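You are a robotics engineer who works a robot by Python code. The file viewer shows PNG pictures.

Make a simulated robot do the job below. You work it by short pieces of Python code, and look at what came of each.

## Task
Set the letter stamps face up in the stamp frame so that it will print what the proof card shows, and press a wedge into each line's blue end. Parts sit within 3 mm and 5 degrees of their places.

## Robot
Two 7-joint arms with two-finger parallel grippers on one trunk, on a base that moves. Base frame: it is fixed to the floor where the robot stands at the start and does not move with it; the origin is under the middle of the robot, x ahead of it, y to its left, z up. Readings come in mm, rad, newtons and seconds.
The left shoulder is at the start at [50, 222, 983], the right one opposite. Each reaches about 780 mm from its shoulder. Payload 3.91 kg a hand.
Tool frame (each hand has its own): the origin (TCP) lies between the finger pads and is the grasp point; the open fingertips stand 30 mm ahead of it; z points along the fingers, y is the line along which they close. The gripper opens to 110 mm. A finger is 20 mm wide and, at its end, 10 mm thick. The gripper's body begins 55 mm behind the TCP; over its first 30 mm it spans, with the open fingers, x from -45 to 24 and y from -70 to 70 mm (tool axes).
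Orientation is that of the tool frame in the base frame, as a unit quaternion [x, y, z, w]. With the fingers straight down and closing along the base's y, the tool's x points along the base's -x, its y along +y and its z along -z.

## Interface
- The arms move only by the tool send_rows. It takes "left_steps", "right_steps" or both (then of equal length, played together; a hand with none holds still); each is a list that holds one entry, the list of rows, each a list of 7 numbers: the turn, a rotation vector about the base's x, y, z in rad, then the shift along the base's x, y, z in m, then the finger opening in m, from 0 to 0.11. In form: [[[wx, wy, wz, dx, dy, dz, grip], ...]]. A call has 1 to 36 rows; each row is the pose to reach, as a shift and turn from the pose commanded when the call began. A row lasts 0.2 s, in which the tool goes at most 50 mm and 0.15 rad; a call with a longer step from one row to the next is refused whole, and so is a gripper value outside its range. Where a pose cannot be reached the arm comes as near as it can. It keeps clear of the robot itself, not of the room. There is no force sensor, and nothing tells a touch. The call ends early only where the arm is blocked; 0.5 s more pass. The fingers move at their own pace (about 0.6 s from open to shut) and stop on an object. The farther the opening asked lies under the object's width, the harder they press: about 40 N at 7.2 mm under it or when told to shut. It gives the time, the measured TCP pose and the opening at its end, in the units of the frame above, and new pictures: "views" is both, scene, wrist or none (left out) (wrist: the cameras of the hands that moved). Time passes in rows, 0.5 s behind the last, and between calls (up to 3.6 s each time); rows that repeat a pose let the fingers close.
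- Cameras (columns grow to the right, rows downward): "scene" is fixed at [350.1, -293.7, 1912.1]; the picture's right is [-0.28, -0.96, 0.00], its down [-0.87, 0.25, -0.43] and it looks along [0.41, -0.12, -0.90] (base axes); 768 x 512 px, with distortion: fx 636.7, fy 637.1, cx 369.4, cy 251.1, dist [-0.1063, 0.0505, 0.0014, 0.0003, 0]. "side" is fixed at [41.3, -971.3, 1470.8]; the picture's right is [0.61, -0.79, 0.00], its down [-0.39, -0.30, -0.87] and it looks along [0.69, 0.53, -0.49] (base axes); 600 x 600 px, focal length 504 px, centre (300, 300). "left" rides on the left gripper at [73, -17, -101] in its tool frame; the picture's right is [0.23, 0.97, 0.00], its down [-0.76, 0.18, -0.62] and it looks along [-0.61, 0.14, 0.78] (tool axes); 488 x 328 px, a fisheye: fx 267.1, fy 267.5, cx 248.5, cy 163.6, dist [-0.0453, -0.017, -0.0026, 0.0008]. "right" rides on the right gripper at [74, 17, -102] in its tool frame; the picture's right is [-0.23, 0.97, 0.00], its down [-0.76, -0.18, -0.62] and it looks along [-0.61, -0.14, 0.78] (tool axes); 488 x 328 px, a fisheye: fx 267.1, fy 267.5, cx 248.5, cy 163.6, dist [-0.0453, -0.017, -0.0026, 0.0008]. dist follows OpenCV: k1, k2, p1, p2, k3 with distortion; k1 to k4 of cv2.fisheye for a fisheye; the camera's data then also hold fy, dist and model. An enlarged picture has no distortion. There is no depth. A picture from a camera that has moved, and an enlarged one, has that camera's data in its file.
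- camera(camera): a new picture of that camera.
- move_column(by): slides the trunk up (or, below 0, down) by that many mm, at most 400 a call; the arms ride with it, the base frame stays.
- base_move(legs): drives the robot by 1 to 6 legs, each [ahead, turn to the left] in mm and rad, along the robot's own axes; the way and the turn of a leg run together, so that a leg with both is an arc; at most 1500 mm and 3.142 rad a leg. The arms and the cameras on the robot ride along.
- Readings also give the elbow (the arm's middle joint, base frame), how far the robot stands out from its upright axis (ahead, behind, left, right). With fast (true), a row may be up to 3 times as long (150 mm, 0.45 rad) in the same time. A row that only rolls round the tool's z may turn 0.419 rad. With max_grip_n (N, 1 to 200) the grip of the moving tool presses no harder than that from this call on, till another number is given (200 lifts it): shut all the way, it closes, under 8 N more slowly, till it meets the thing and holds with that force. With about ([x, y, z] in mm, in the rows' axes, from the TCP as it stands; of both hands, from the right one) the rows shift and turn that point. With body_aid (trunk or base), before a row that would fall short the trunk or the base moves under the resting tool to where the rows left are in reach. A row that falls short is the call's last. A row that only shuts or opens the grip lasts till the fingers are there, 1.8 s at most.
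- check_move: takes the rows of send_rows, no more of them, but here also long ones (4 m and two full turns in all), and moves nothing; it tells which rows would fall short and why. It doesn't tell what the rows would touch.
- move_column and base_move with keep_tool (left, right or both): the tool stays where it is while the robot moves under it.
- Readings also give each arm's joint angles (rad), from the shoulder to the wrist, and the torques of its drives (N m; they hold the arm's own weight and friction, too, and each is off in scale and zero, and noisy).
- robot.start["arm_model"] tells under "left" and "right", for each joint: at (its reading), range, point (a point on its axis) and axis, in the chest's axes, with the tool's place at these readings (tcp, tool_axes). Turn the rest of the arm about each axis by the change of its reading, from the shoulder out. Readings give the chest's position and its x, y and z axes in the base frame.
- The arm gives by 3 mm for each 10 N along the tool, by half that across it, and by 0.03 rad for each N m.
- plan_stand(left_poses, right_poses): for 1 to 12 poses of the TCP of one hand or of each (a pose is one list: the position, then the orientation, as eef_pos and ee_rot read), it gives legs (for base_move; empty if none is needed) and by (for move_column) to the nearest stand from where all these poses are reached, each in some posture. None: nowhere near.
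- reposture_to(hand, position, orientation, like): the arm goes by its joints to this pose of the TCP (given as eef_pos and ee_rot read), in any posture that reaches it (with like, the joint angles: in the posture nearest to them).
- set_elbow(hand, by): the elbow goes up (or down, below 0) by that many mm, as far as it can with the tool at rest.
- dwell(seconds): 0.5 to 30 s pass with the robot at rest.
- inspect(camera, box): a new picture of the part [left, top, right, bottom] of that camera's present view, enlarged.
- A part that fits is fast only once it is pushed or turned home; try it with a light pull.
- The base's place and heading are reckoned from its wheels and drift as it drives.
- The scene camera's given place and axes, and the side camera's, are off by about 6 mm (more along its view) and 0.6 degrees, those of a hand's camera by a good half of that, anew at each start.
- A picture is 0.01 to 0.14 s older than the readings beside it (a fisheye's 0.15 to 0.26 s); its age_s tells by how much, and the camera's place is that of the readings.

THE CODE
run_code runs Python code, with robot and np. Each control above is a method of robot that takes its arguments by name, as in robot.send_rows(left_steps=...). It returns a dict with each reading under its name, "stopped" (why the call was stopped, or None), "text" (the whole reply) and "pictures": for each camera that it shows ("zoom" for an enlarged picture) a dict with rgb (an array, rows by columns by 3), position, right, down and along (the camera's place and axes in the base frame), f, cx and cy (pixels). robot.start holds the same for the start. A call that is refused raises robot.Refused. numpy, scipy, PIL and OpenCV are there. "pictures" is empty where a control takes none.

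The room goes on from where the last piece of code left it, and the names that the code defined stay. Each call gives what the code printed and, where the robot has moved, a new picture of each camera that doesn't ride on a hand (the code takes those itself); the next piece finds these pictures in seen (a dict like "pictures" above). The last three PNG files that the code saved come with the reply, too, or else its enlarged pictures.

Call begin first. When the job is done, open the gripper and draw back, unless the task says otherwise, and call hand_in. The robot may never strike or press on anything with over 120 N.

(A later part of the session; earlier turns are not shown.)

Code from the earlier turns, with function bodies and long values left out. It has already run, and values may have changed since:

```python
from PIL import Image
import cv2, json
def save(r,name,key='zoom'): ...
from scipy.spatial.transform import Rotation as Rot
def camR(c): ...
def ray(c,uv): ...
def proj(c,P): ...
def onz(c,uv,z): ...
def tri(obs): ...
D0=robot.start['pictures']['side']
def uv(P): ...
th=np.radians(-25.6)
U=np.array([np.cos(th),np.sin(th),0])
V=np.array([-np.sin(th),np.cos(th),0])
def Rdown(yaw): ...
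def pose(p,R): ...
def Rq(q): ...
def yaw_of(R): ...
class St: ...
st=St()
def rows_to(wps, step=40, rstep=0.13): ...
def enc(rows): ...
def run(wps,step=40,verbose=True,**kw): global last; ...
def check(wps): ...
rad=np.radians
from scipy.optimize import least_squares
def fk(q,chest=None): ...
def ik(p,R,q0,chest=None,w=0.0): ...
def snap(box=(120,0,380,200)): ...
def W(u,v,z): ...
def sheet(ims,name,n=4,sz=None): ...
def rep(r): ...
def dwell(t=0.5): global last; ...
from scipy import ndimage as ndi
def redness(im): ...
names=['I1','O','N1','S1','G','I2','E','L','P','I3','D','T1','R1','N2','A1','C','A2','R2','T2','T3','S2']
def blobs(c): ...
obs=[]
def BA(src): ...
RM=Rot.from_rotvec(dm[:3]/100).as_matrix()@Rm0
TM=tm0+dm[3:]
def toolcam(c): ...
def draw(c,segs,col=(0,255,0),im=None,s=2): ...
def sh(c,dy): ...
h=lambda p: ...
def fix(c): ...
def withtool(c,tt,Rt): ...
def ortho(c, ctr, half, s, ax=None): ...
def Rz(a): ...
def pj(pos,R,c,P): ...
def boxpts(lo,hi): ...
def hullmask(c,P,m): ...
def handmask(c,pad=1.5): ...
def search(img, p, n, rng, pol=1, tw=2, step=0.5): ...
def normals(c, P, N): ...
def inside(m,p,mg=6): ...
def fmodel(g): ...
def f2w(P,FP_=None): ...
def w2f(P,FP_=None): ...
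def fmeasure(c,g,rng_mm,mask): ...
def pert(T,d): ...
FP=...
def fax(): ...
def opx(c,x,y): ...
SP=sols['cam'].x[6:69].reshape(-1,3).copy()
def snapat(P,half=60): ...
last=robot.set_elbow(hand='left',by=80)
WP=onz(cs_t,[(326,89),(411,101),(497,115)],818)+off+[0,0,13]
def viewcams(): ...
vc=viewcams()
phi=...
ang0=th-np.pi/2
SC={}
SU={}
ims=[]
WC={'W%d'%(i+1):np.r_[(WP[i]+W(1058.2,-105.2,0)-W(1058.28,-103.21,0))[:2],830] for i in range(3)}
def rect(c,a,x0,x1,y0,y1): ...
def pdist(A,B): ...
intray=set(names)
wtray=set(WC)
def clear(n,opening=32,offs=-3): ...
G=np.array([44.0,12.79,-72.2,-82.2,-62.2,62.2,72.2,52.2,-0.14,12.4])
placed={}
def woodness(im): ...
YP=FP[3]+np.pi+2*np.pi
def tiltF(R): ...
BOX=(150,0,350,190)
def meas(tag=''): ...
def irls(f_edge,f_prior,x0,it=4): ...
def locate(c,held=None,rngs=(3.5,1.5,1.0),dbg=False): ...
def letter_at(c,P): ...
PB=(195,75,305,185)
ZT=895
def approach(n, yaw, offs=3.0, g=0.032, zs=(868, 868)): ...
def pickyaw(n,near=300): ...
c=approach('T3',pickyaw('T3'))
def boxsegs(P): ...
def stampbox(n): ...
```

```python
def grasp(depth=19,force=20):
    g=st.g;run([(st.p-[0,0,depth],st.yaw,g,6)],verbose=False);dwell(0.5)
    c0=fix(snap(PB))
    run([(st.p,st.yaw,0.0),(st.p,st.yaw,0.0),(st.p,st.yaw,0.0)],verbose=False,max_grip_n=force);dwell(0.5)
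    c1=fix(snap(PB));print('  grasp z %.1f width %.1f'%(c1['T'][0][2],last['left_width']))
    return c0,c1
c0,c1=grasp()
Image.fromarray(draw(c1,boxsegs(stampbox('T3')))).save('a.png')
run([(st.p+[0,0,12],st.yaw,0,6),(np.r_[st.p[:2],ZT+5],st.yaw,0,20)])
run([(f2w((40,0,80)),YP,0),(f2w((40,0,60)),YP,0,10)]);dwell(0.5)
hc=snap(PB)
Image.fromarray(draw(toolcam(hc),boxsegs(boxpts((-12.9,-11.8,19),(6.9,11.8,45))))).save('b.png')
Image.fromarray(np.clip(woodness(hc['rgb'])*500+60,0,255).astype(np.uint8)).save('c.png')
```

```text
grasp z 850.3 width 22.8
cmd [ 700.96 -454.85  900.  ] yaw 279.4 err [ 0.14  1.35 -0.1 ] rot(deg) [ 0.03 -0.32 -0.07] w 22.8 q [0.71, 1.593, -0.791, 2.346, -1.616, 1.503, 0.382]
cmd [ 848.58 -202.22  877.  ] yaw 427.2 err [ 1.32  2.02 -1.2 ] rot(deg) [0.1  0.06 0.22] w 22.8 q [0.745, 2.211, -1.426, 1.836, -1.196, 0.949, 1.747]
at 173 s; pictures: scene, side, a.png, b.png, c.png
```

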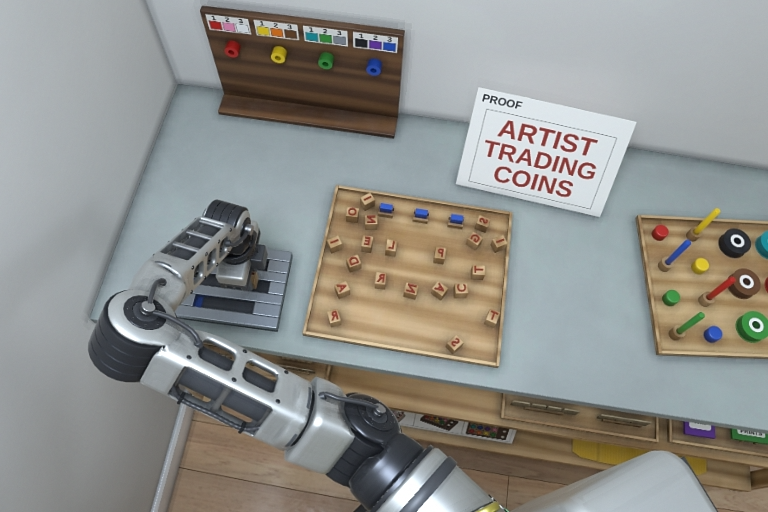

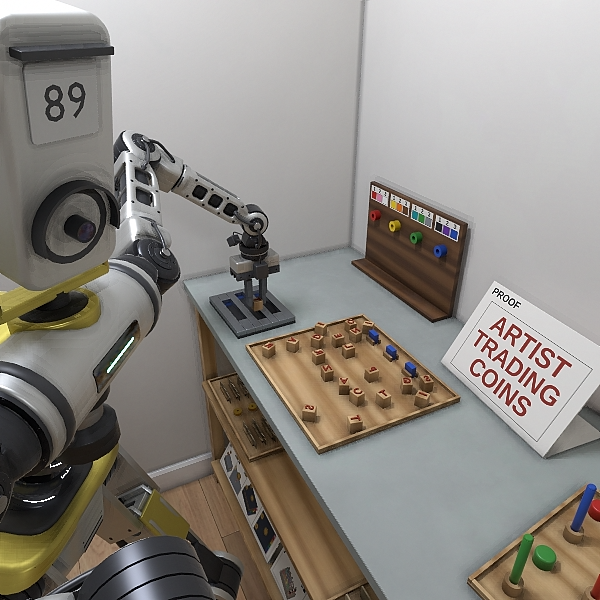

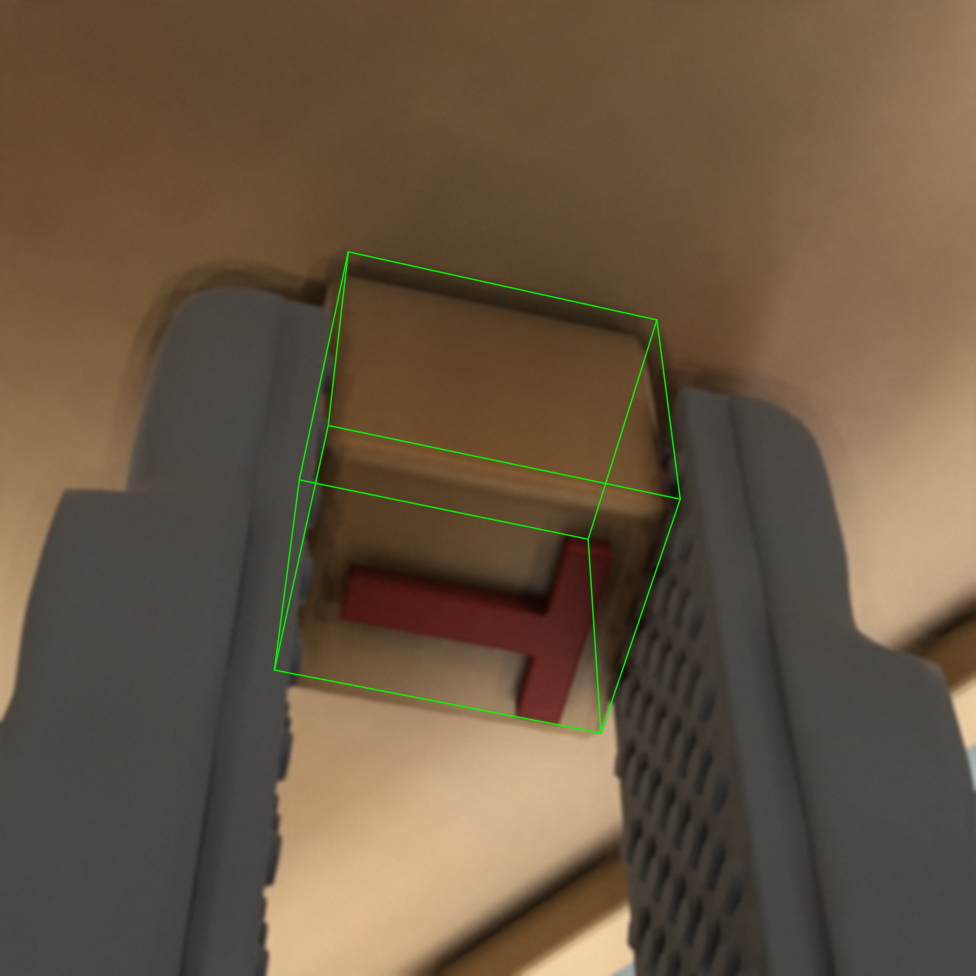

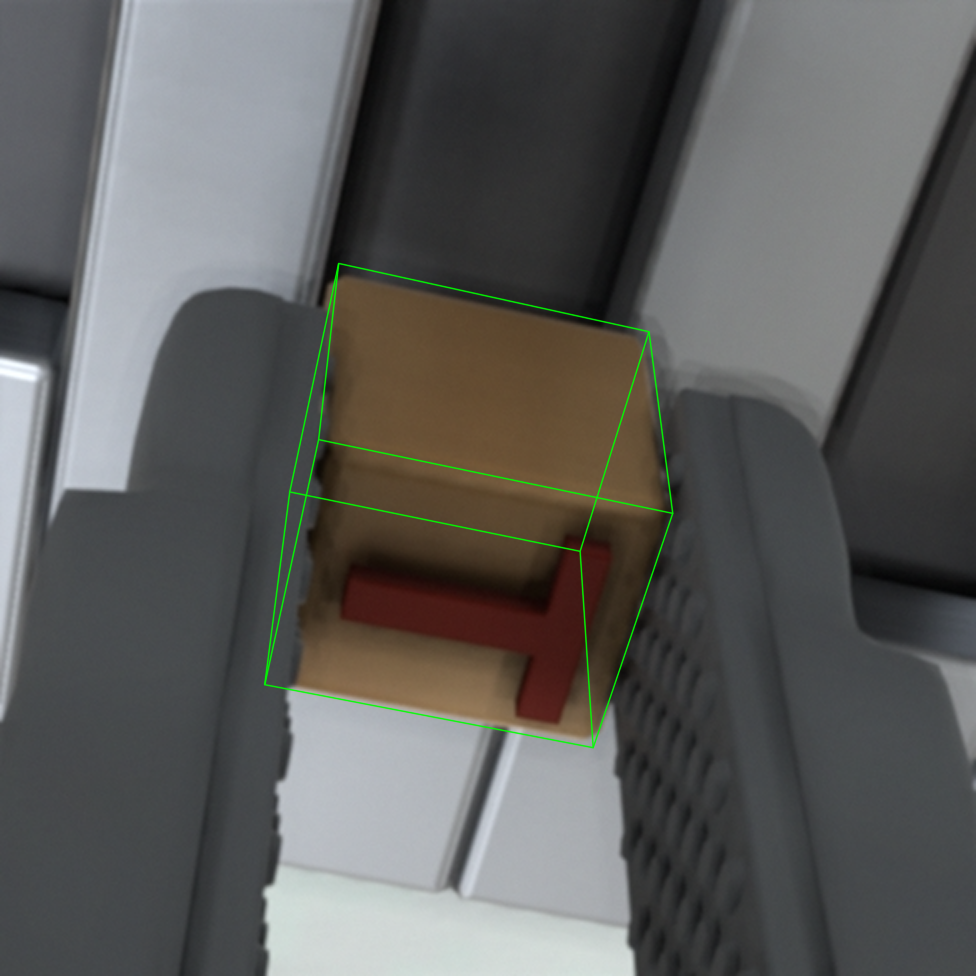

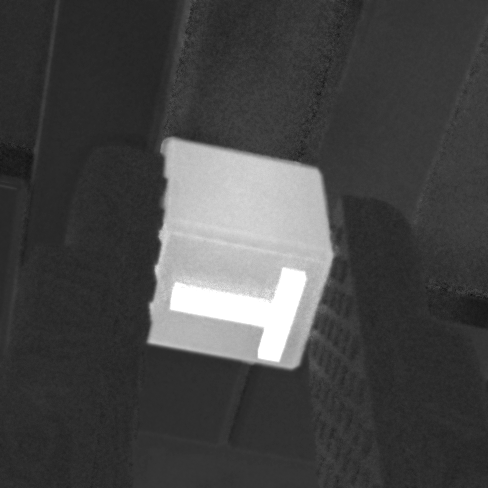

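```python
SD=np.array([19.8,23.7,26.0]);RB=0.9
def heldfit(c,zt,x0=-3.0,y0=-0.35,dbg=False,dims=None):
    # stamp in tool frame: centre of top (x,y,zt); fits x,y,pitch from the silhouette
    D=SD if dims is None else dims
    t=toolcam(c);wd=cv2.GaussianBlur(woodness(c['rgb']),(0,0),0.7);wd=np.clip(wd,-0.05,0.35)
    a,b,hh=D[0]/2-RB,D[1]/2-RB,D[2]-RB;P=[];T=[];K=[]
    for s in np.linspace(-0.8,0.8,12):
        P+=[(a,b*s,hh),(-a,b*(0.1+0.8*s),RB),(a,b,hh*(0.5+0.5*s)),(a*s,b,RB)];T+=[(0,1,0),(0,1,0),(0,0,1),(1,0,0)];K+=[0,1,2,3]
    P,T,K=np.array(P,float),np.array(T,float),np.array(K)
    def pts(x): return P@cv2.Rodrigues(np.array([0,x[2],0.]))[0].T+[x[0],x[1],zt]
    x=np.array([x0,y0,0.])
    for rng in (3.5,1.2):
        Q=pts(x);p=proj(t,Q);tg=proj(t,Q+T*0.5)-p;tg/=np.linalg.norm(tg,axis=1)[:,None];n=np.c_[-tg[:,1],tg[:,0]]
        n*=np.sign(((p-proj(t,[x[0],x[1],zt+13]))*n).sum(1))[:,None];sc=c['f']/((Q-TM)@RM[:,2])
        o,s=search(wd,p+n*(RB*sc)[:,None],n,int(rng*sc.mean()),-1*np.ones(len(p)));q=p+n*(RB*sc+o)[:,None];ok=s>0.015
        fe=lambda x:((((q-proj(t,pts(x)))*n).sum(1)/sc-RB)/0.15)[ok]
        x=irls(fe,lambda x:np.array([(x[0]-x0)/5,(x[1]-y0)/2,x[2]/0.01]),x)
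    r=((q-proj(t,pts(x)))*n).sum(1)/sc-RB
    return x,[(round(float(np.median(r[ok&(K==k)])),2) if (ok&(K==k)).any() else None,int((ok&(K==k)).sum())) for k in range(4)]
def heldletter(c,zt):
    t=toolcam(c);s=10
    im=ortho(t,np.array([-3,0,zt-1.6]),(14,14),s,(np.array([0,1.,0]),np.array([1.,0,0])));m=redness(im)>0.2
    lab,k=ndi.label(m);m=lab==(1+np.argmax(ndi.sum(m,lab,range(1,k+1))));ys,xs=np.nonzero(m)
    return np.array([-3-((xs.min()+xs.max()+1)/2/s-14),-((ys.min()+ys.max()+1)/2/s-14)]),im
zt=850.3-830
print(heldfit(hc,zt),heldletter(hc,zt)[0])
H=St();H.zt=zt;H.x=heldfit(hc,zt)[0][0];H.y=-0.35;H.dims=SD
def heldbox(): return boxpts((H.x-H.dims[0]/2-1,-13,H.zt-2),(H.x+H.dims[0]/2+1,13,H.zt+27))
RF=Rz(FP[3])
def state(tag='',pr=True):
    c=locate(snap(BOX),held=heldbox(),dbg=True);tt,Rt=c['F'];b=tt+Rt@[H.x,H.y,H.zt+26];c['b']=b
    c['yerr']=(yaw_of(Rt)+np.pi/2)%np.pi-np.pi/2
    if pr: print('  %s bottom'%tag,b,'cmd',w2f(st.p),'lag',tt-w2f(st.p),'yaw %.2f'%np.degrees(c['yerr']),'n',c['n'],'res %.2f'%c['res'],'w',last['left_width'])
    return c
def fmove(d,dyaw=0,g=None,step=5,t=0.5):
    run([(st.p+RF@np.array(d,float),st.yaw+dyaw,st.g if g is None else g,step)],verbose=False)
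    if t: dwell(t)
def servo(tgt,tol=(0.6,0.15,0.7),n=8,gain=0.85):
    for it in range(n):
        c=state();e=np.array(tgt)-c['b']
        if (np.abs(e)<tol).all() and abs(c['yerr'])<rad(0.5): return c,True
        e=np.where(np.abs(e)<np.array(tol)*0.6,0,e)
        fmove(e*np.where(np.abs(e)>3,1,gain),-c['yerr'] if abs(c['yerr'])>rad(0.3) else 0)
    return state(),False
servo((59.3,0,8),tol=(1,0.6,1.5));c,ok=servo((59.3,0,3.0))
Image.fromarray(c['dbg']).save('a.png')
Image.fromarray(cv2.resize(snap(PB)['rgb'],None,fx=2,fy=2,interpolation=cv2.INTER_CUBIC)).save('b.png')
px=proj(D0,f2w((59,0,0))-[4.5,11,13])[0];save(robot.inspect(camera='side',box=[int(px[0]-50),int(px[1]-50),int(px[0]+50),int(px[1]+50)]),'c.png');
```

```text
(array([-3.96,  0.19,  0.  ]), [(0.05, 12), (0.01, 12), (-0.06, 12), (0.07, 12)]) [-3.65  0.4 ]
   bottom [42.26 -0.48 12.24] cmd [40. -0. 60.] lag [-1.68 -0.09 -1.46] yaw 0.19 n (138, 10) res 0.06 w 22.8
   bottom [59.74 -0.44  9.66] cmd [57.04  0.41 55.76] lag [-1.25 -0.45  0.2 ] yaw 0.14 n (134, 19) res 0.07 w 22.8
   bottom [60.29 -1.41  8.07] cmd [57.04  0.78 54.35] lag [-0.72 -1.78  0.02] yaw 0.12 n (134, 20) res 0.07 w 22.8
   bottom [59.17  0.59  7.99] cmd [56.2   1.97 54.35] lag [-1.   -0.99 -0.06] yaw 0.13 n (132, 18) res 0.09 w 22.8
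   bottom [59.17  0.59  7.99] cmd [56.2   1.97 54.35] lag [-1.   -0.99 -0.06] yaw 0.13 n (132, 18) res 0.09 w 22.8
   bottom [59.4   0.56  2.1 ] cmd [56.2   1.47 49.36] lag [-0.76 -0.49 -0.95] yaw 0.13 n (130, 18) res 0.10 w 22.8
   bottom [58.79  0.31  3.64] cmd [56.2   0.99 50.12] lag [-1.37 -0.28 -0.18] yaw 0.13 n (130, 18) res 0.10 w 22.8
   bottom [59.68  0.34  3.87] cmd [56.63  0.73 49.58] lag [-0.92  0.06  0.59] yaw 0.11 n (132, 19) res 0.07 w 22.8
   bottom [60.01  0.47  2.17] cmd [56.31  0.44 48.84] lag [-0.27  0.45 -0.37] yaw 0.13 n (131, 19) res 0.13 w 22.8
   bottom [58.95 -0.7   2.49] cmd [55.71  0.04 49.55] lag [-0.71 -0.34 -0.75] yaw 0.14 n (131, 19) res 0.10 w 22.8
   bottom [58.95 -0.7   3.85] cmd [55.71  0.63 49.98] lag [-0.74 -0.87  0.16] yaw 0.11 n (132, 19) res 0.12 w 22.8
   bottom [58.69  0.24  3.06] cmd [55.71  1.23 49.26] lag [-0.99 -0.53  0.1 ] yaw 0.14 n (129, 18) res 0.09 w 22.8
   bottom [58.71  0.24  3.  ] cmd [56.23  1.02 49.26] lag [-1.44 -0.4   0.04] yaw 0.16 n (129, 18) res 0.09 w 22.8
at 185 s; pictures: scene, side, a.png, b.png, c.png
```

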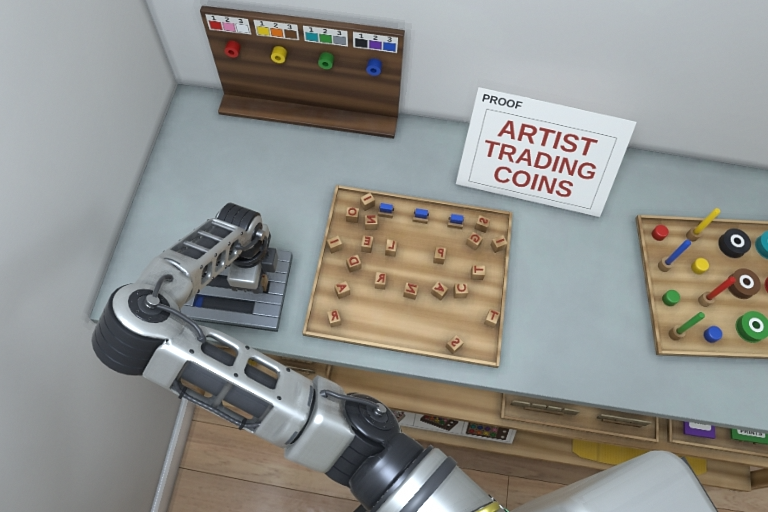

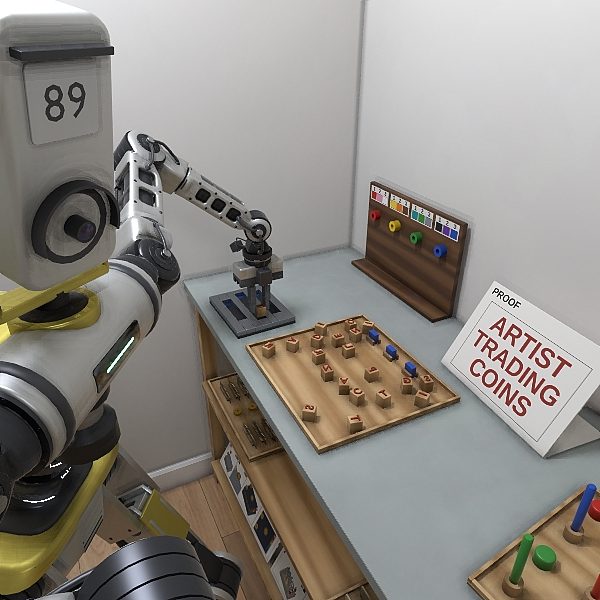

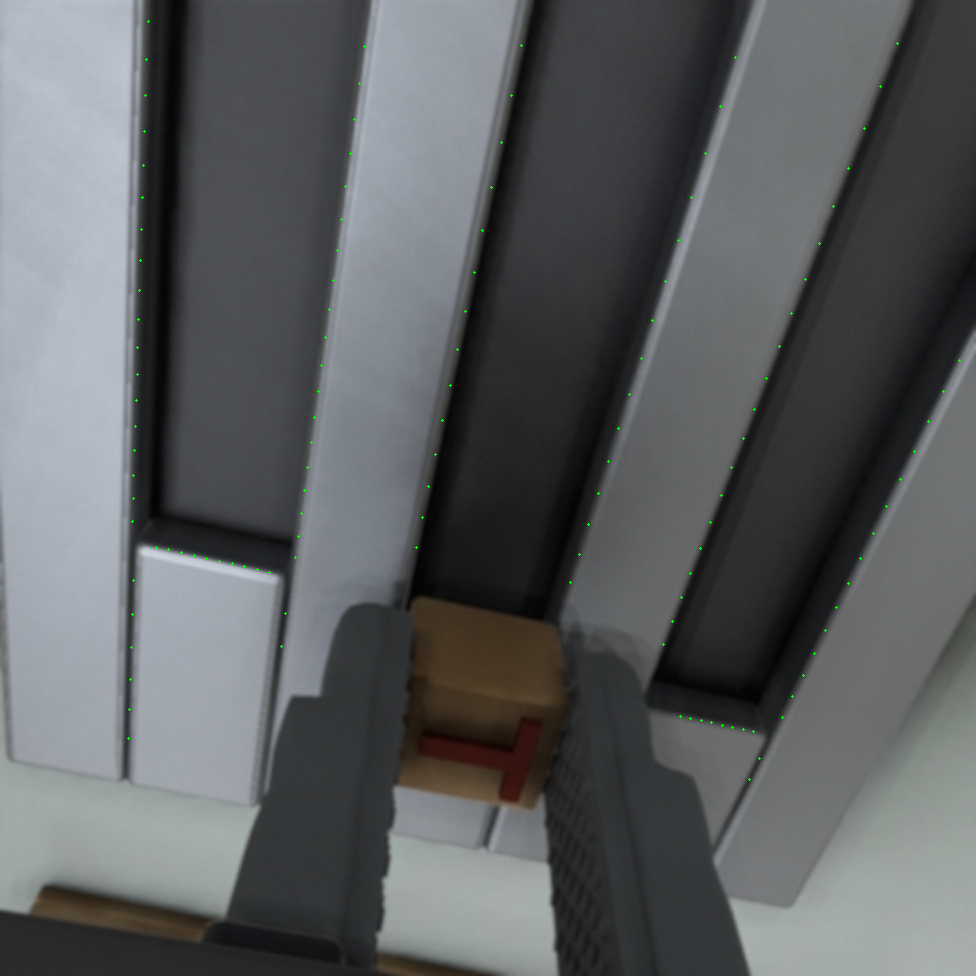

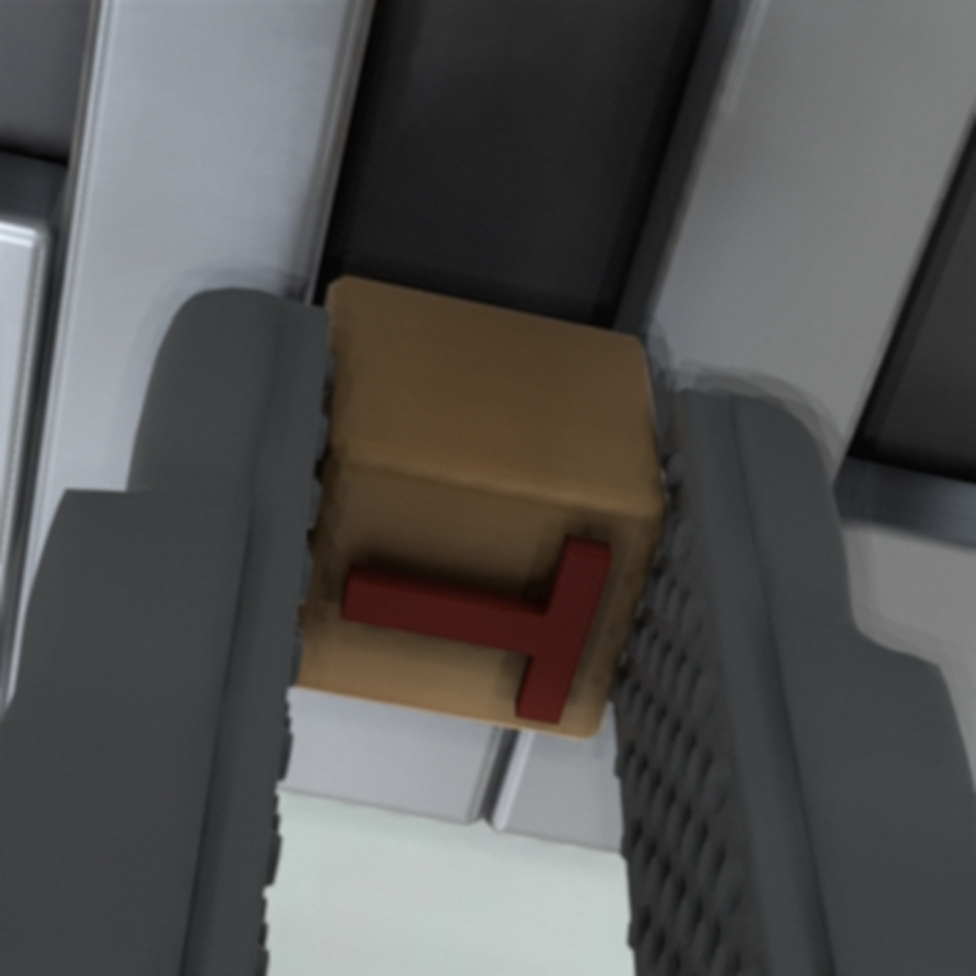

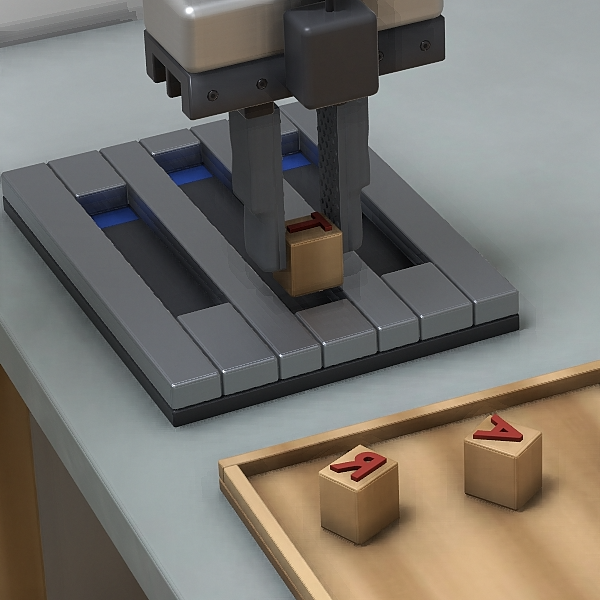

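```python
H.y=0.22
c,ok=servo((59.3,0,3.0),tol=(1.0,0.3,1.0))
for i in range(2):
    fmove((0,0,-2.5));c=state('down')
print(last['left_joint torques'])
hc=snap(PB);print(heldfit(hc,H.zt))
Image.fromarray(cv2.resize(hc['rgb'],None,fx=2,fy=2,interpolation=cv2.INTER_CUBIC)).save('b.png')
def sidezoom(Pf,name,half=50):
    px=proj(D0,f2w(Pf)-[4.5,11,13])[0];return save(robot.inspect(camera='side',box=[int(px[0]-half),int(px[1]-half),int(px[0]+half),int(px[1]+half)]),name)
sidezoom((59,0,0),'c.png');
```

```text
bottom [58.71  0.8   3.  ] cmd [56.23  1.02 49.26] lag [-1.45 -0.4   0.04] yaw 0.16 n (129, 18) res 0.09 w 22.8
   bottom [59.7   0.9   2.95] cmd [56.23  0.34 49.26] lag [-0.47  0.39 -0.  ] yaw 0.15 n (132, 19) res 0.08 w 22.8
   bottom [59.9  -0.07  2.71] cmd [56.23 -0.43 49.26] lag [-0.25  0.21 -0.24] yaw 0.12 n (132, 19) res 0.10 w 22.8
  down bottom [60.   -0.03  0.52] cmd [56.23 -0.43 46.76] lag [-0.15  0.23  0.07] yaw 0.13 n (130, 19) res 0.11 w 22.8
  down bottom [59.32 -0.19 -2.92] cmd [56.23 -0.43 44.26] lag [-0.85  0.07 -0.88] yaw 0.13 n (130, 19) res 0.09 w 22.8
[-0.58, 9.27, 4.44, -2.37, 0.09, 0.02, 0.06]
(array([-4.06,  0.17,  0.02]), [(0.05, 12), (0.03, 12), (-0.09, 12), (0.06, 12)])
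at 189 s; pictures: scene, side, b.png, c.png
```

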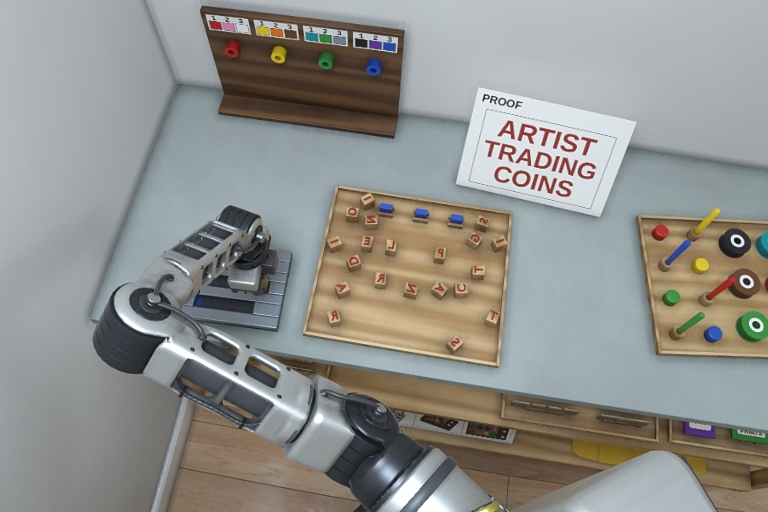

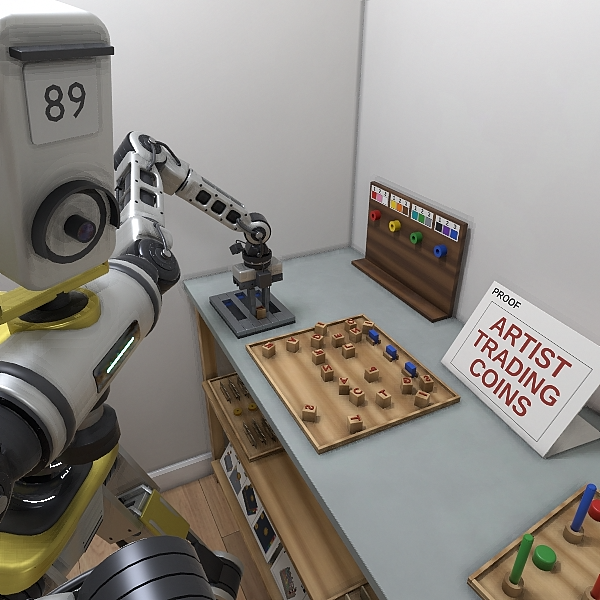

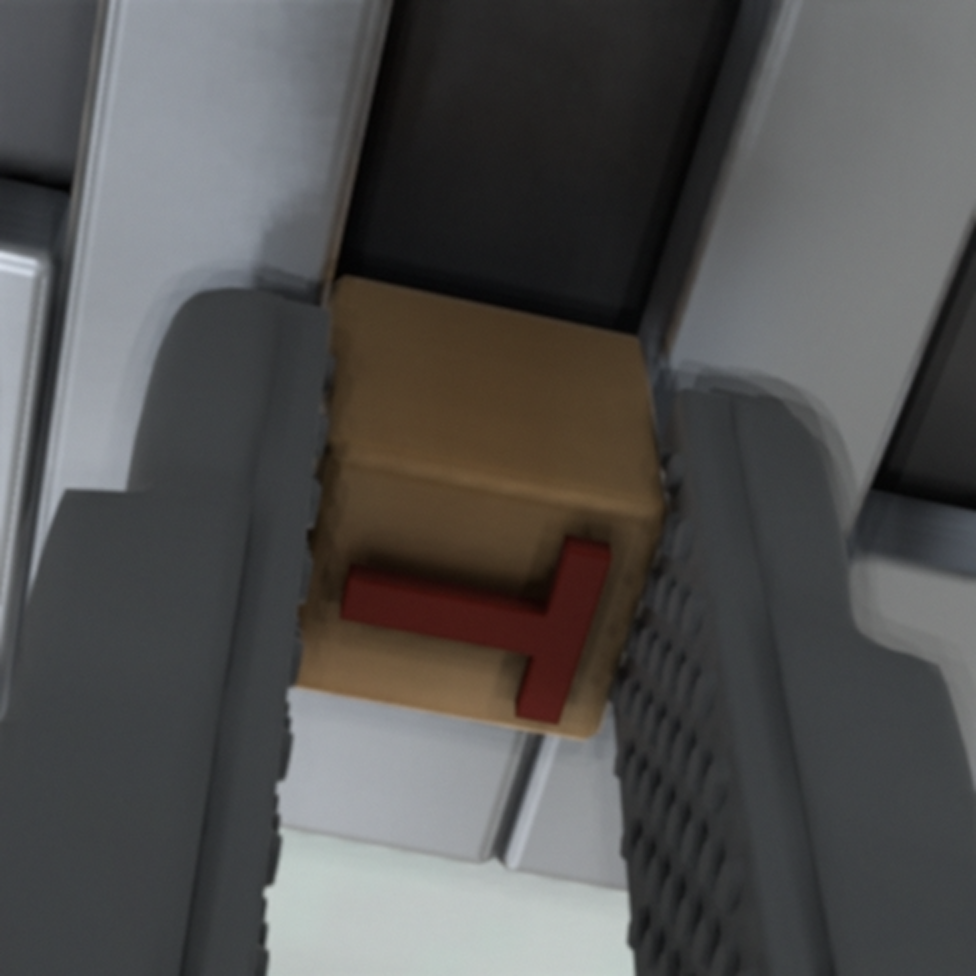

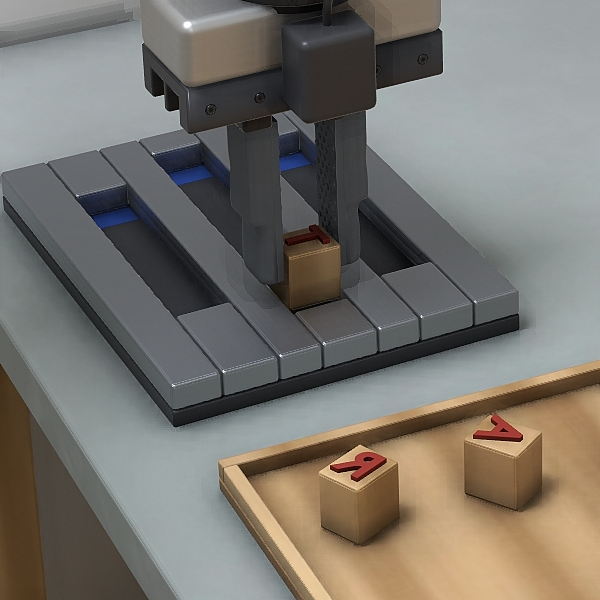

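```python
fmove((0,0,-3));c=state('down')
fmove((0,0,-9.0-c['b'][2]));c=state('down')
for i in range(4):
    fmove((1.2,0,0));c=state('slide');print(last['left_joint torques'])
for i in range(3):
    fmove((0,0,-1.2));c=state('seat');print(last['left_joint torques'])
hc=snap(PB);print(heldfit(hc,H.zt))
sidezoom((59,0,0),'c.png');
```

```text
down bottom [59.58 -0.03 -5.97] cmd [56.23 -0.43 41.26] lag [-0.58  0.24 -0.93] yaw 0.13 n (127, 15) res 0.14 w 22.8
  down bottom [59.87  0.07 -9.41] cmd [56.23 -0.43 38.23] lag [-0.31  0.35 -1.34] yaw 0.16 n (124, 15) res 0.10 w 22.8
  slide bottom [61.5   0.29 -8.53] cmd [57.43 -0.43 38.23] lag [ 0.11  0.57 -0.45] yaw 0.14 n (125, 16) res 0.13 w 22.8
[-0.24, 9.57, 4.59, -2.19, 0.16, -0.02, 0.07]
  slide bottom [62.25 -0.12 -8.35] cmd [58.63 -0.43 38.23] lag [-0.31  0.07 -0.28] yaw 0.12 n (127, 20) res 0.11 w 22.8
[-0.45, 8.39, 4.06, -1.85, 0.29, 0.21, 0.0]
  slide bottom [62.55 -0.17 -8.44] cmd [59.83 -0.43 38.23] lag [-1.08 -0.06 -0.35] yaw 0.07 n (127, 20) res 0.11 w 22.8
[-0.66, 9.17, 3.94, -1.16, 0.54, 0.24, 0.05]
  slide bottom [62.51 -0.18 -8.36] cmd [61.03 -0.43 38.23] lag [-2.18  0.14 -0.26] yaw 0.03 n (127, 20) res 0.10 w 22.8
[-0.21, 7.76, 5.29, -1.01, 0.74, -0.13, 0.08]
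  seat bottom [62.51 -0.16 -8.89] cmd [61.03 -0.43 37.03] lag [-2.17  0.17  0.41] yaw 0.05 n (127, 20) res 0.09 w 22.8
[0.04, 7.75, 4.73, -0.54, 0.73, -0.27, 0.07]
  seat bottom [62.33 -0.33 -8.85] cmd [61.03 -0.43 35.83] lag [-2.32 -0.13  1.65] yaw -0.00 n (127, 20) res 0.09 w 22.8
[-0.41, 7.28, 4.13, -0.35, 0.86, 0.02, 0.12]
  seat bottom [ 62.58  -0.17 -10.92] cmd [61.03 -0.43 34.63] lag [-2.09 -0.08  0.77] yaw 0.05 n (122, 16) res 0.11 w 22.8
[-0.69, 7.52, 3.96, -0.17, 0.85, 0.12, 0.18]
(array([-4.06,  0.18,  0.02]), [(0.06, 12), (0.03, 12), (-0.1, 12), (0.06, 12)])
at 198 s; pictures: scene, side, c.png
```

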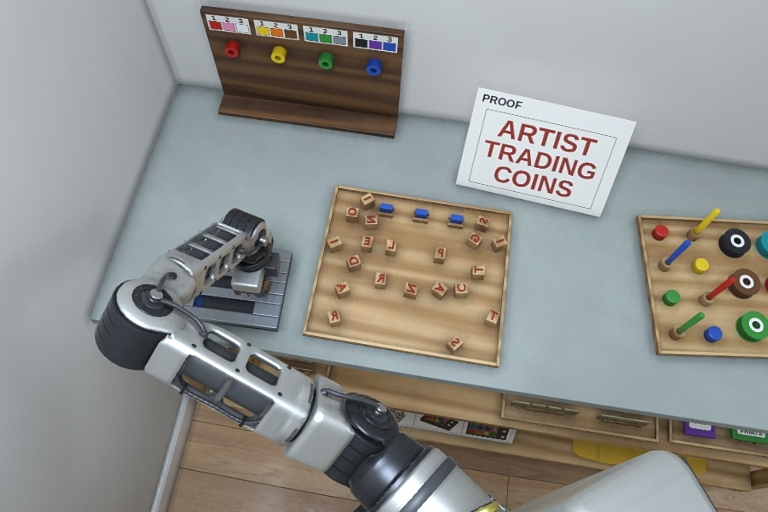

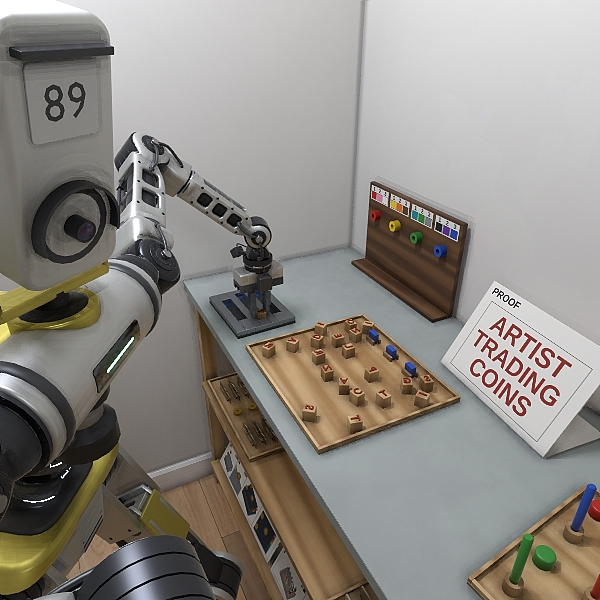

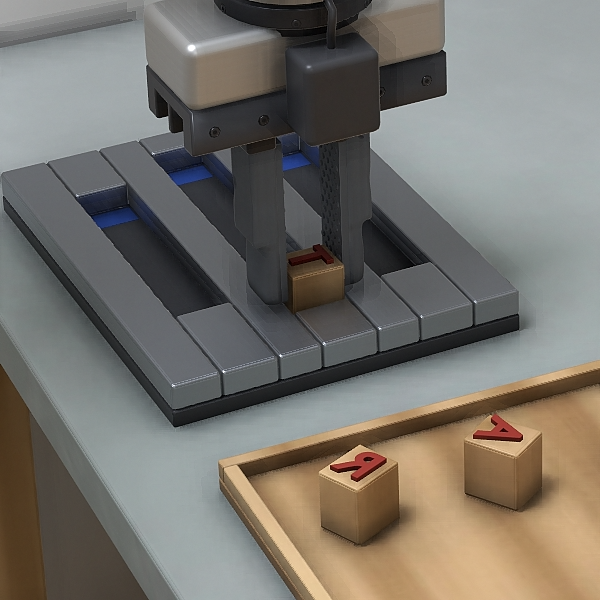

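```python
fmove((-1.3,0,-0.5));c=state('ease')
run([(st.p,st.yaw,0.030),(st.p,st.yaw,0.030)],verbose=False);dwell(0.5);c=state('open')
fmove((0,0,18),step=6);placed['T3']=(62,0)
run([(f2w((45,0,62)),YP,0.05,10)],verbose=False);dwell(0.6)
c=locate(snap(BOX),dbg=True);cz=withtool(snapat(f2w((62,0,5)),50),*c['T'])
def fbox(x,y,d=SD,z0=-10.9): return f2w(boxpts((x-d[0]/2,y-d[1]/2,z0),(x+d[0]/2,y+d[1]/2,z0+d[2])))
Image.fromarray(draw(cz,boxsegs(fbox(62,0)))).save('a.png')
Image.fromarray(ortho(cz,f2w((62,0,15)),(20,20),20,fax())).save('b.png')
sidezoom((59,0,0),'c.png');
```

```text
ease bottom [ 62.46  -0.2  -11.7 ] cmd [59.73 -0.43 34.13] lag [-1.22  0.08  0.47] yaw 0.10 n (122, 16) res 0.09 w 22.8
  open bottom [ 62.45  -0.16 -11.71] cmd [59.73 -0.43 34.13] lag [-1.23  0.12  0.47] yaw 0.11 n (117, 14) res 0.10 w 30.0
at 203 s; pictures: scene, side, a.png, b.png, c.png
```

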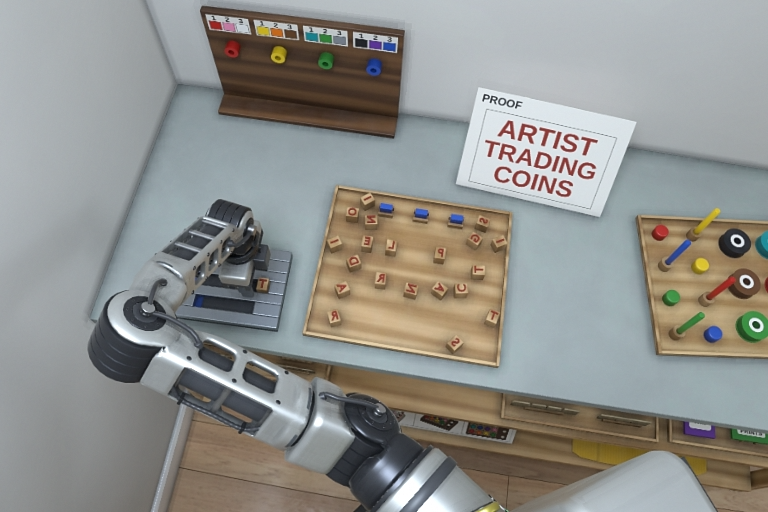

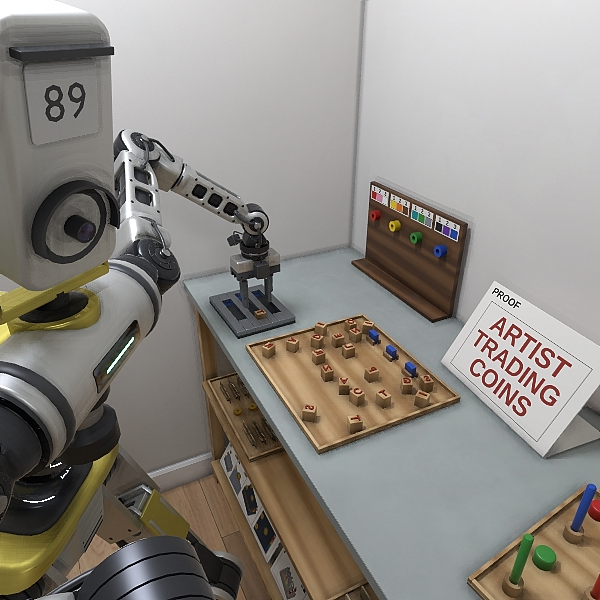

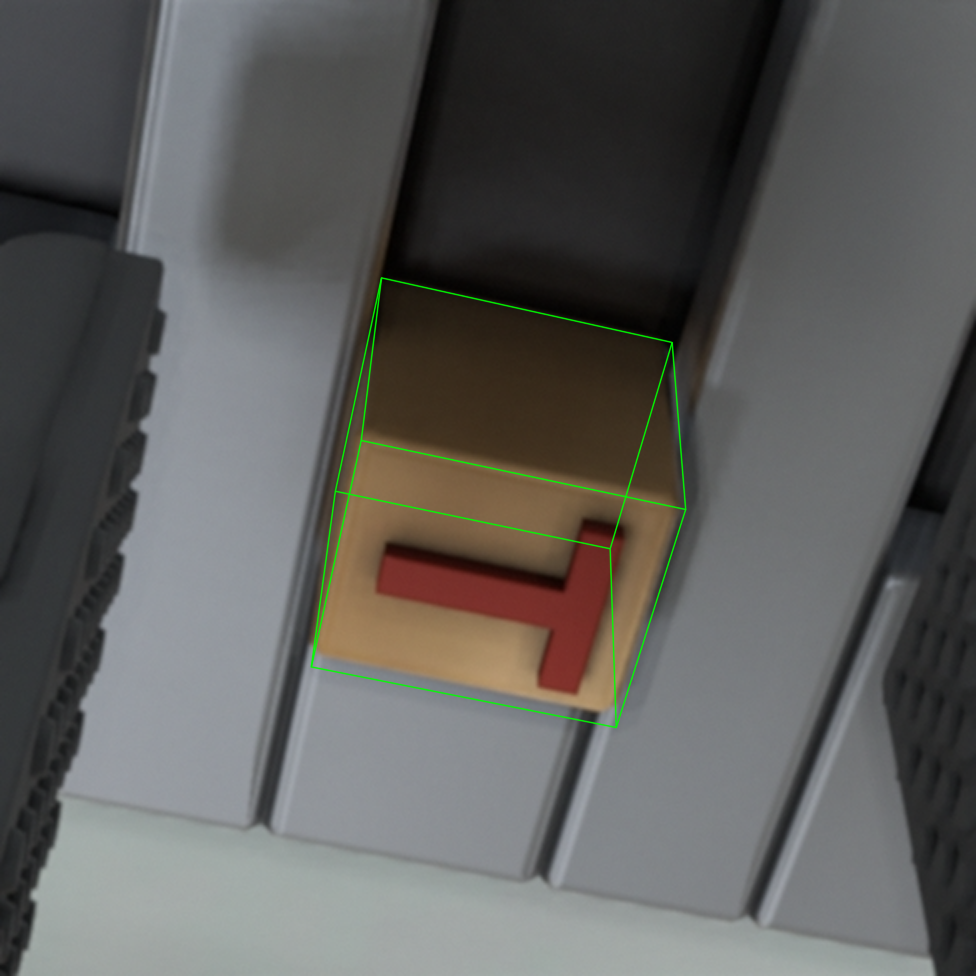

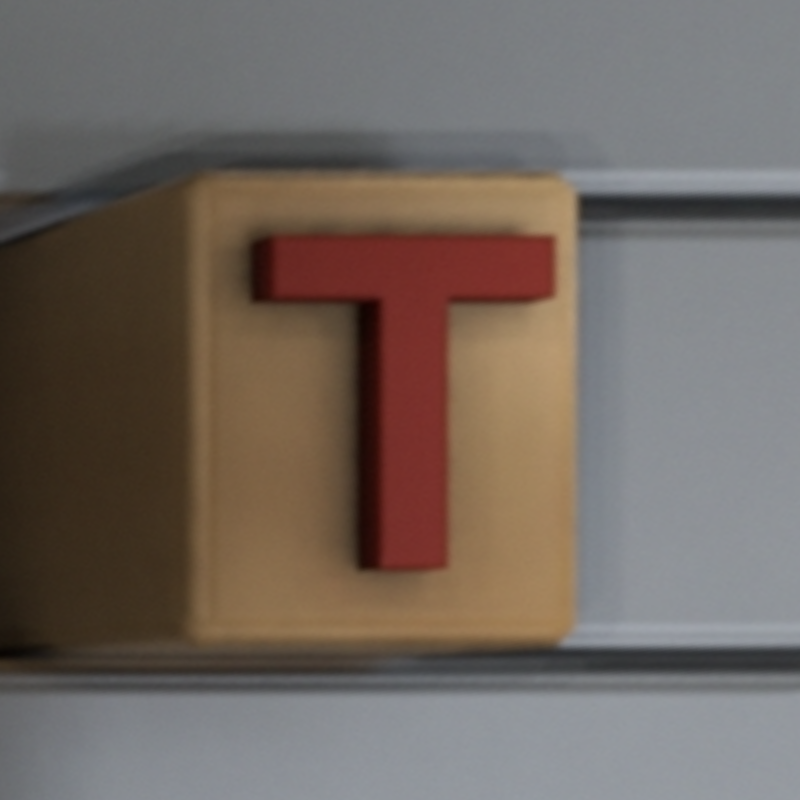

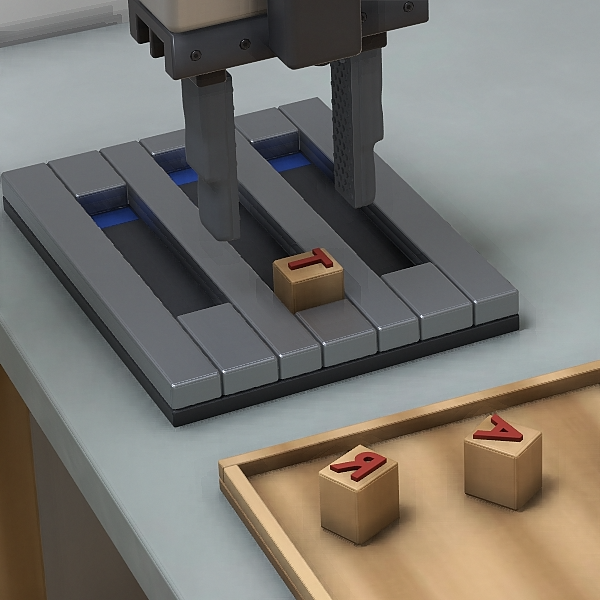

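```python
intray.discard('T3')
for n in ['N1','O','A1']: print(n,[(o,clear(n,29,o)[0]) for o in (-8,-6,-3,3,5,6,8)])
LINEY=[44,0,-44];XR=[62.4,72.4,52.4];nextx=[XR[0]-10,XR[1]-30,XR[2]-10];ZFLOOR=-11.7
def pick(n,yaw,offs=3.0,g=0.032,show='a.png'):
    c=approach(n,yaw,offs,g)
    c0,c1=grasp();H.name=n;H.zt=c1['T'][0][2]-830;H.x=-offs;H.y=0.22;H.dims=SD;H.pics=[c,c0,c1]
    assert 22<last['left_width']<23.6 and 17.5<H.zt<22,'odd grasp'
    run([(st.p+[0,0,12],st.yaw,0,6),(np.r_[st.p[:2],ZT+5],st.yaw,0,20)],verbose=False);intray.discard(n)
def hover(line,yaw=None):
    yaw=YP if yaw is None else yaw
    x=nextx[line]-3.5;y=LINEY[line];o=Rz(yaw-YP)@[H.x,0,0]
    run([(f2w((x+o[0],y,ZT+5-817)),yaw,0),(f2w((x+o[0],y,H.zt+26+24)),yaw,0,10)],verbose=False);dwell(0.5)
    hc=snap(PB);f_,q=heldfit(hc,H.zt,H.x);l,im=heldletter(hc,H.zt);H.pics.append(hc);H.im=im
    print('  in hand',f_,q,'letter',l,'zt %.1f'%H.zt,'elbow',last['left_elbow'],'q',last['left_joint angles'])
    assert abs(l[0]-H.x)<3 and abs(l[1]-0.35)<0.7 and abs(f_[2])<0.05,'odd in-hand pose'
    H.x=f_[0] if abs(f_[0]-l[0]+0.3)<0.7 else l[0]-0.3
def insert(line):
    x=nextx[line]-3.5;y=LINEY[line]
    c,ok=servo((x,y,20),tol=(1.2,1.0,2),n=4)
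    fmove((0,0,5-c['b'][2]),step=6)
    for attempt in range(4):
        c,ok=servo((x,y,3.0),tol=(1.2,0.3,1.0),n=10)
        fmove((0,0,-2.6-c['b'][2]),step=2.5);c=state('down')
        if c['b'][2]<-1.2: break
        fmove((0,0,-1.2));c=state('down2')
        if c['b'][2]<-1.2: break
        print('  CAUGHT');fmove((0,0,6.5))
    else: raise RuntimeError('no entry')
    fmove((0,0,-10.0-c['b'][2]),step=2.5);c=state('deep')
    assert c['b'][2]<-7.5
    return c
def slide(line,c):
    lag0=c['F'][0][0]-w2f(st.p)[0];xs=nextx[line]
    fmove((max(0,xs-c['b'][0]-0.5),0,0),step=2);c=state('slide')
    for i in range(5):
        xp=c['b'][0];fmove((1.0,0,0));c=state('slide');lag=c['F'][0][0]-w2f(st.p)[0]
        if lag<-1.0 and c['b'][0]-xp<0.35 and c['b'][0]>xs-1.3: break
    fmove((-0.8,0,ZFLOOR-0.6-c['b'][2]),step=2);c=state('seat')
    if c['b'][2]>ZFLOOR+0.9: fmove((0,0,ZFLOOR-0.3-c['b'][2]),step=2);c=state('seat')
    return c
def release(line,c):
    x=c['b'][0]
    run([(st.p,st.yaw,0.030),(st.p,st.yaw,0.030)],verbose=False);dwell(0.5)
    fmove((0,0,20),step=6,t=0);placed[H.name]=(x-0.4,LINEY[line]);print('  placed',H.name,'at %.2f expected %.2f'%(x,nextx[line]));nextx[line]-=20.0
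    fmove((-10,0,10),g=0.05,step=10,t=0.6)
    c=locate(snap(BOX),dbg=True);H.after=c;return c
def report(name='a.png'):
    c=H.after;x,y=placed[H.name]
    sheet([p['rgb'] for p in H.pics[1:4]]+[c['rgb']],name,4,(400,400))
pick('R1',pickyaw('R1',400));hover(1);c=insert(1);c=slide(1,c);c=release(1,c);report()
sidezoom((30,0,0),'c.png');
```

```text
N1 [(-8, (-0.4, 'O')), (-6, (-0.1, 'O')), (-3, (0.4, 'O')), (3, (1.3, 'O')), (5, (1.6, 'O')), (6, (2.0, 'O')), (8, (3.7, 'O'))]
O [(-8, (0.8, 'I1')), (-6, (0.7, 'N1')), (-3, (0.7, 'N1')), (3, (0.7, 'N1')), (5, (0.7, 'N1')), (6, (0.7, 'N1')), (8, (0.7, 'N1'))]
A1 [(-8, (-2.8, 'C')), (-6, (-1.5, 'C')), (-3, (0.3, 'C')), (3, (4.2, 'C')), (5, (5.8, 'C')), (6, (6.7, 'C')), (8, (8.6, 'C'))]
  R1 letter off [ 0.64 -0.48] err [-3.07  0.37 -7.72]
  R1 letter off [-0.18  0.36] err [ 0.35  0.71 -0.68]
  R1 letter off [0.58 0.51] err [ 0.78 -0.61  1.43]
  R1 letter off [-0.16  0.12] err [ 0.01  0.24 -0.26]
  grasp z 848.8 width 23.0
  in hand [-1.74 -0.18 -0.01] [(-0.04, 12), (-0.02, 12), (-0.01, 12), (-0.01, 12)] letter [-2.1  0.1] zt 18.8 elbow [635.5, -84.8, 1232.9] q [0.744, 2.238, -1.403, 1.84, -1.178, 0.972, 1.728]
   bottom [37.61 -0.26 24.92] cmd [35.9  -0.   68.84] lag [-0.01 -0.45  0.92] yaw 0.03 n (142, 10) res 0.07 w 23.0
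   bottom [38.16  0.33 19.07] cmd [37.   -0.   63.92] lag [-0.58  0.05 -0.01] yaw 0.01 n (140, 10) res 0.10 w 23.0
   bottom [37.88  0.42  5.03] cmd [37.   -0.   49.85] lag [-0.84  0.18  0.01] yaw 0.06 n (131, 9) res 0.10 w 23.0
   bottom [39.6  -0.36  3.44] cmd [37.86 -0.36 48.13] lag [ 0.03 -0.25  0.15] yaw 0.08 n (132, 9) res 0.10 w 23.0
   bottom [39.44  0.76  2.26] cmd [37.86 -0.05 48.13] lag [-0.14  0.57 -1.03] yaw 0.08 n (130, 10) res 0.14 w 23.0
   bottom [38.19  0.49  3.72] cmd [37.86 -0.7  48.76] lag [-1.4   0.91 -0.2 ] yaw 0.09 n (131, 9) res 0.07 w 23.0
   bottom [38.24 -0.53  3.88] cmd [37.86 -1.12 48.15] lag [-1.37  0.31  0.57] yaw 0.08 n (130, 9) res 0.09 w 23.0
   bottom [38.29 -0.41  2.57] cmd [37.86 -0.67 47.4 ] lag [-1.28  0.02  0.01] yaw 0.11 n (130, 9) res 0.08 w 23.0
   bottom [38.29 -0.41  2.63] cmd [37.86 -0.32 47.4 ] lag [-1.28 -0.33  0.07] yaw 0.11 n (130, 9) res 0.08 w 23.0
   bottom [39.31  0.78  2.33] cmd [37.86  0.02 47.4 ] lag [-0.33  0.56 -0.24] yaw 0.06 n (131, 10) res 0.13 w 23.0
   bottom [39.3   0.78  2.37] cmd [37.86 -0.64 47.97] lag [-0.34  1.22 -0.77] yaw 0.06 n (131, 10) res 0.14 w 23.0
   bottom [38.4  -0.4   3.39] cmd [37.86 -1.3  48.51] lag [-1.2   0.59 -0.28] yaw 0.08 n (130, 9) res 0.13 w 23.0
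   bottom [39.32 -0.23  3.56] cmd [37.86 -0.96 48.51] lag [-0.3   0.53 -0.11] yaw 0.07 n (131, 9) res 0.10 w 23.0
  down bottom [38.72 -0.54 -0.83] cmd [37.86 -0.96 42.35] lag [-0.94  0.07  1.65] yaw 0.10 n (129, 9) res 0.08 w 23.0
  down2 bottom [39.16 -0.25 -2.9 ] cmd [37.86 -0.96 41.15] lag [-0.47  0.23  0.79] yaw 0.03 n (128, 9) res 0.12 w 23.0
  deep bottom [ 37.79  -0.26 -10.58] cmd [37.86 -0.96 34.05] lag [-1.79  0.38  0.21] yaw 0.06 n (123, 9) res 0.12 w 23.0
  slide bottom [ 41.45  -0.28 -10.41] cmd [41.98 -0.96 34.05] lag [-2.    0.42  0.39] yaw 0.11 n (122, 9) res 0.10 w 23.0
  slide bottom [ 41.45  -0.29 -10.41] cmd [42.98 -0.96 34.05] lag [-3.04  0.45  0.39] yaw 0.10 n (122, 9) res 0.11 w 23.0
  seat bottom [ 41.43  -0.28 -10.86] cmd [42.18 -0.96 32.16] lag [-2.3   0.27  1.82] yaw 0.14 n (122, 9) res 0.09 w 23.0
  placed R1 at 41.43 expected 42.40
at 239 s; pictures: scene, side, a.png, c.png
```

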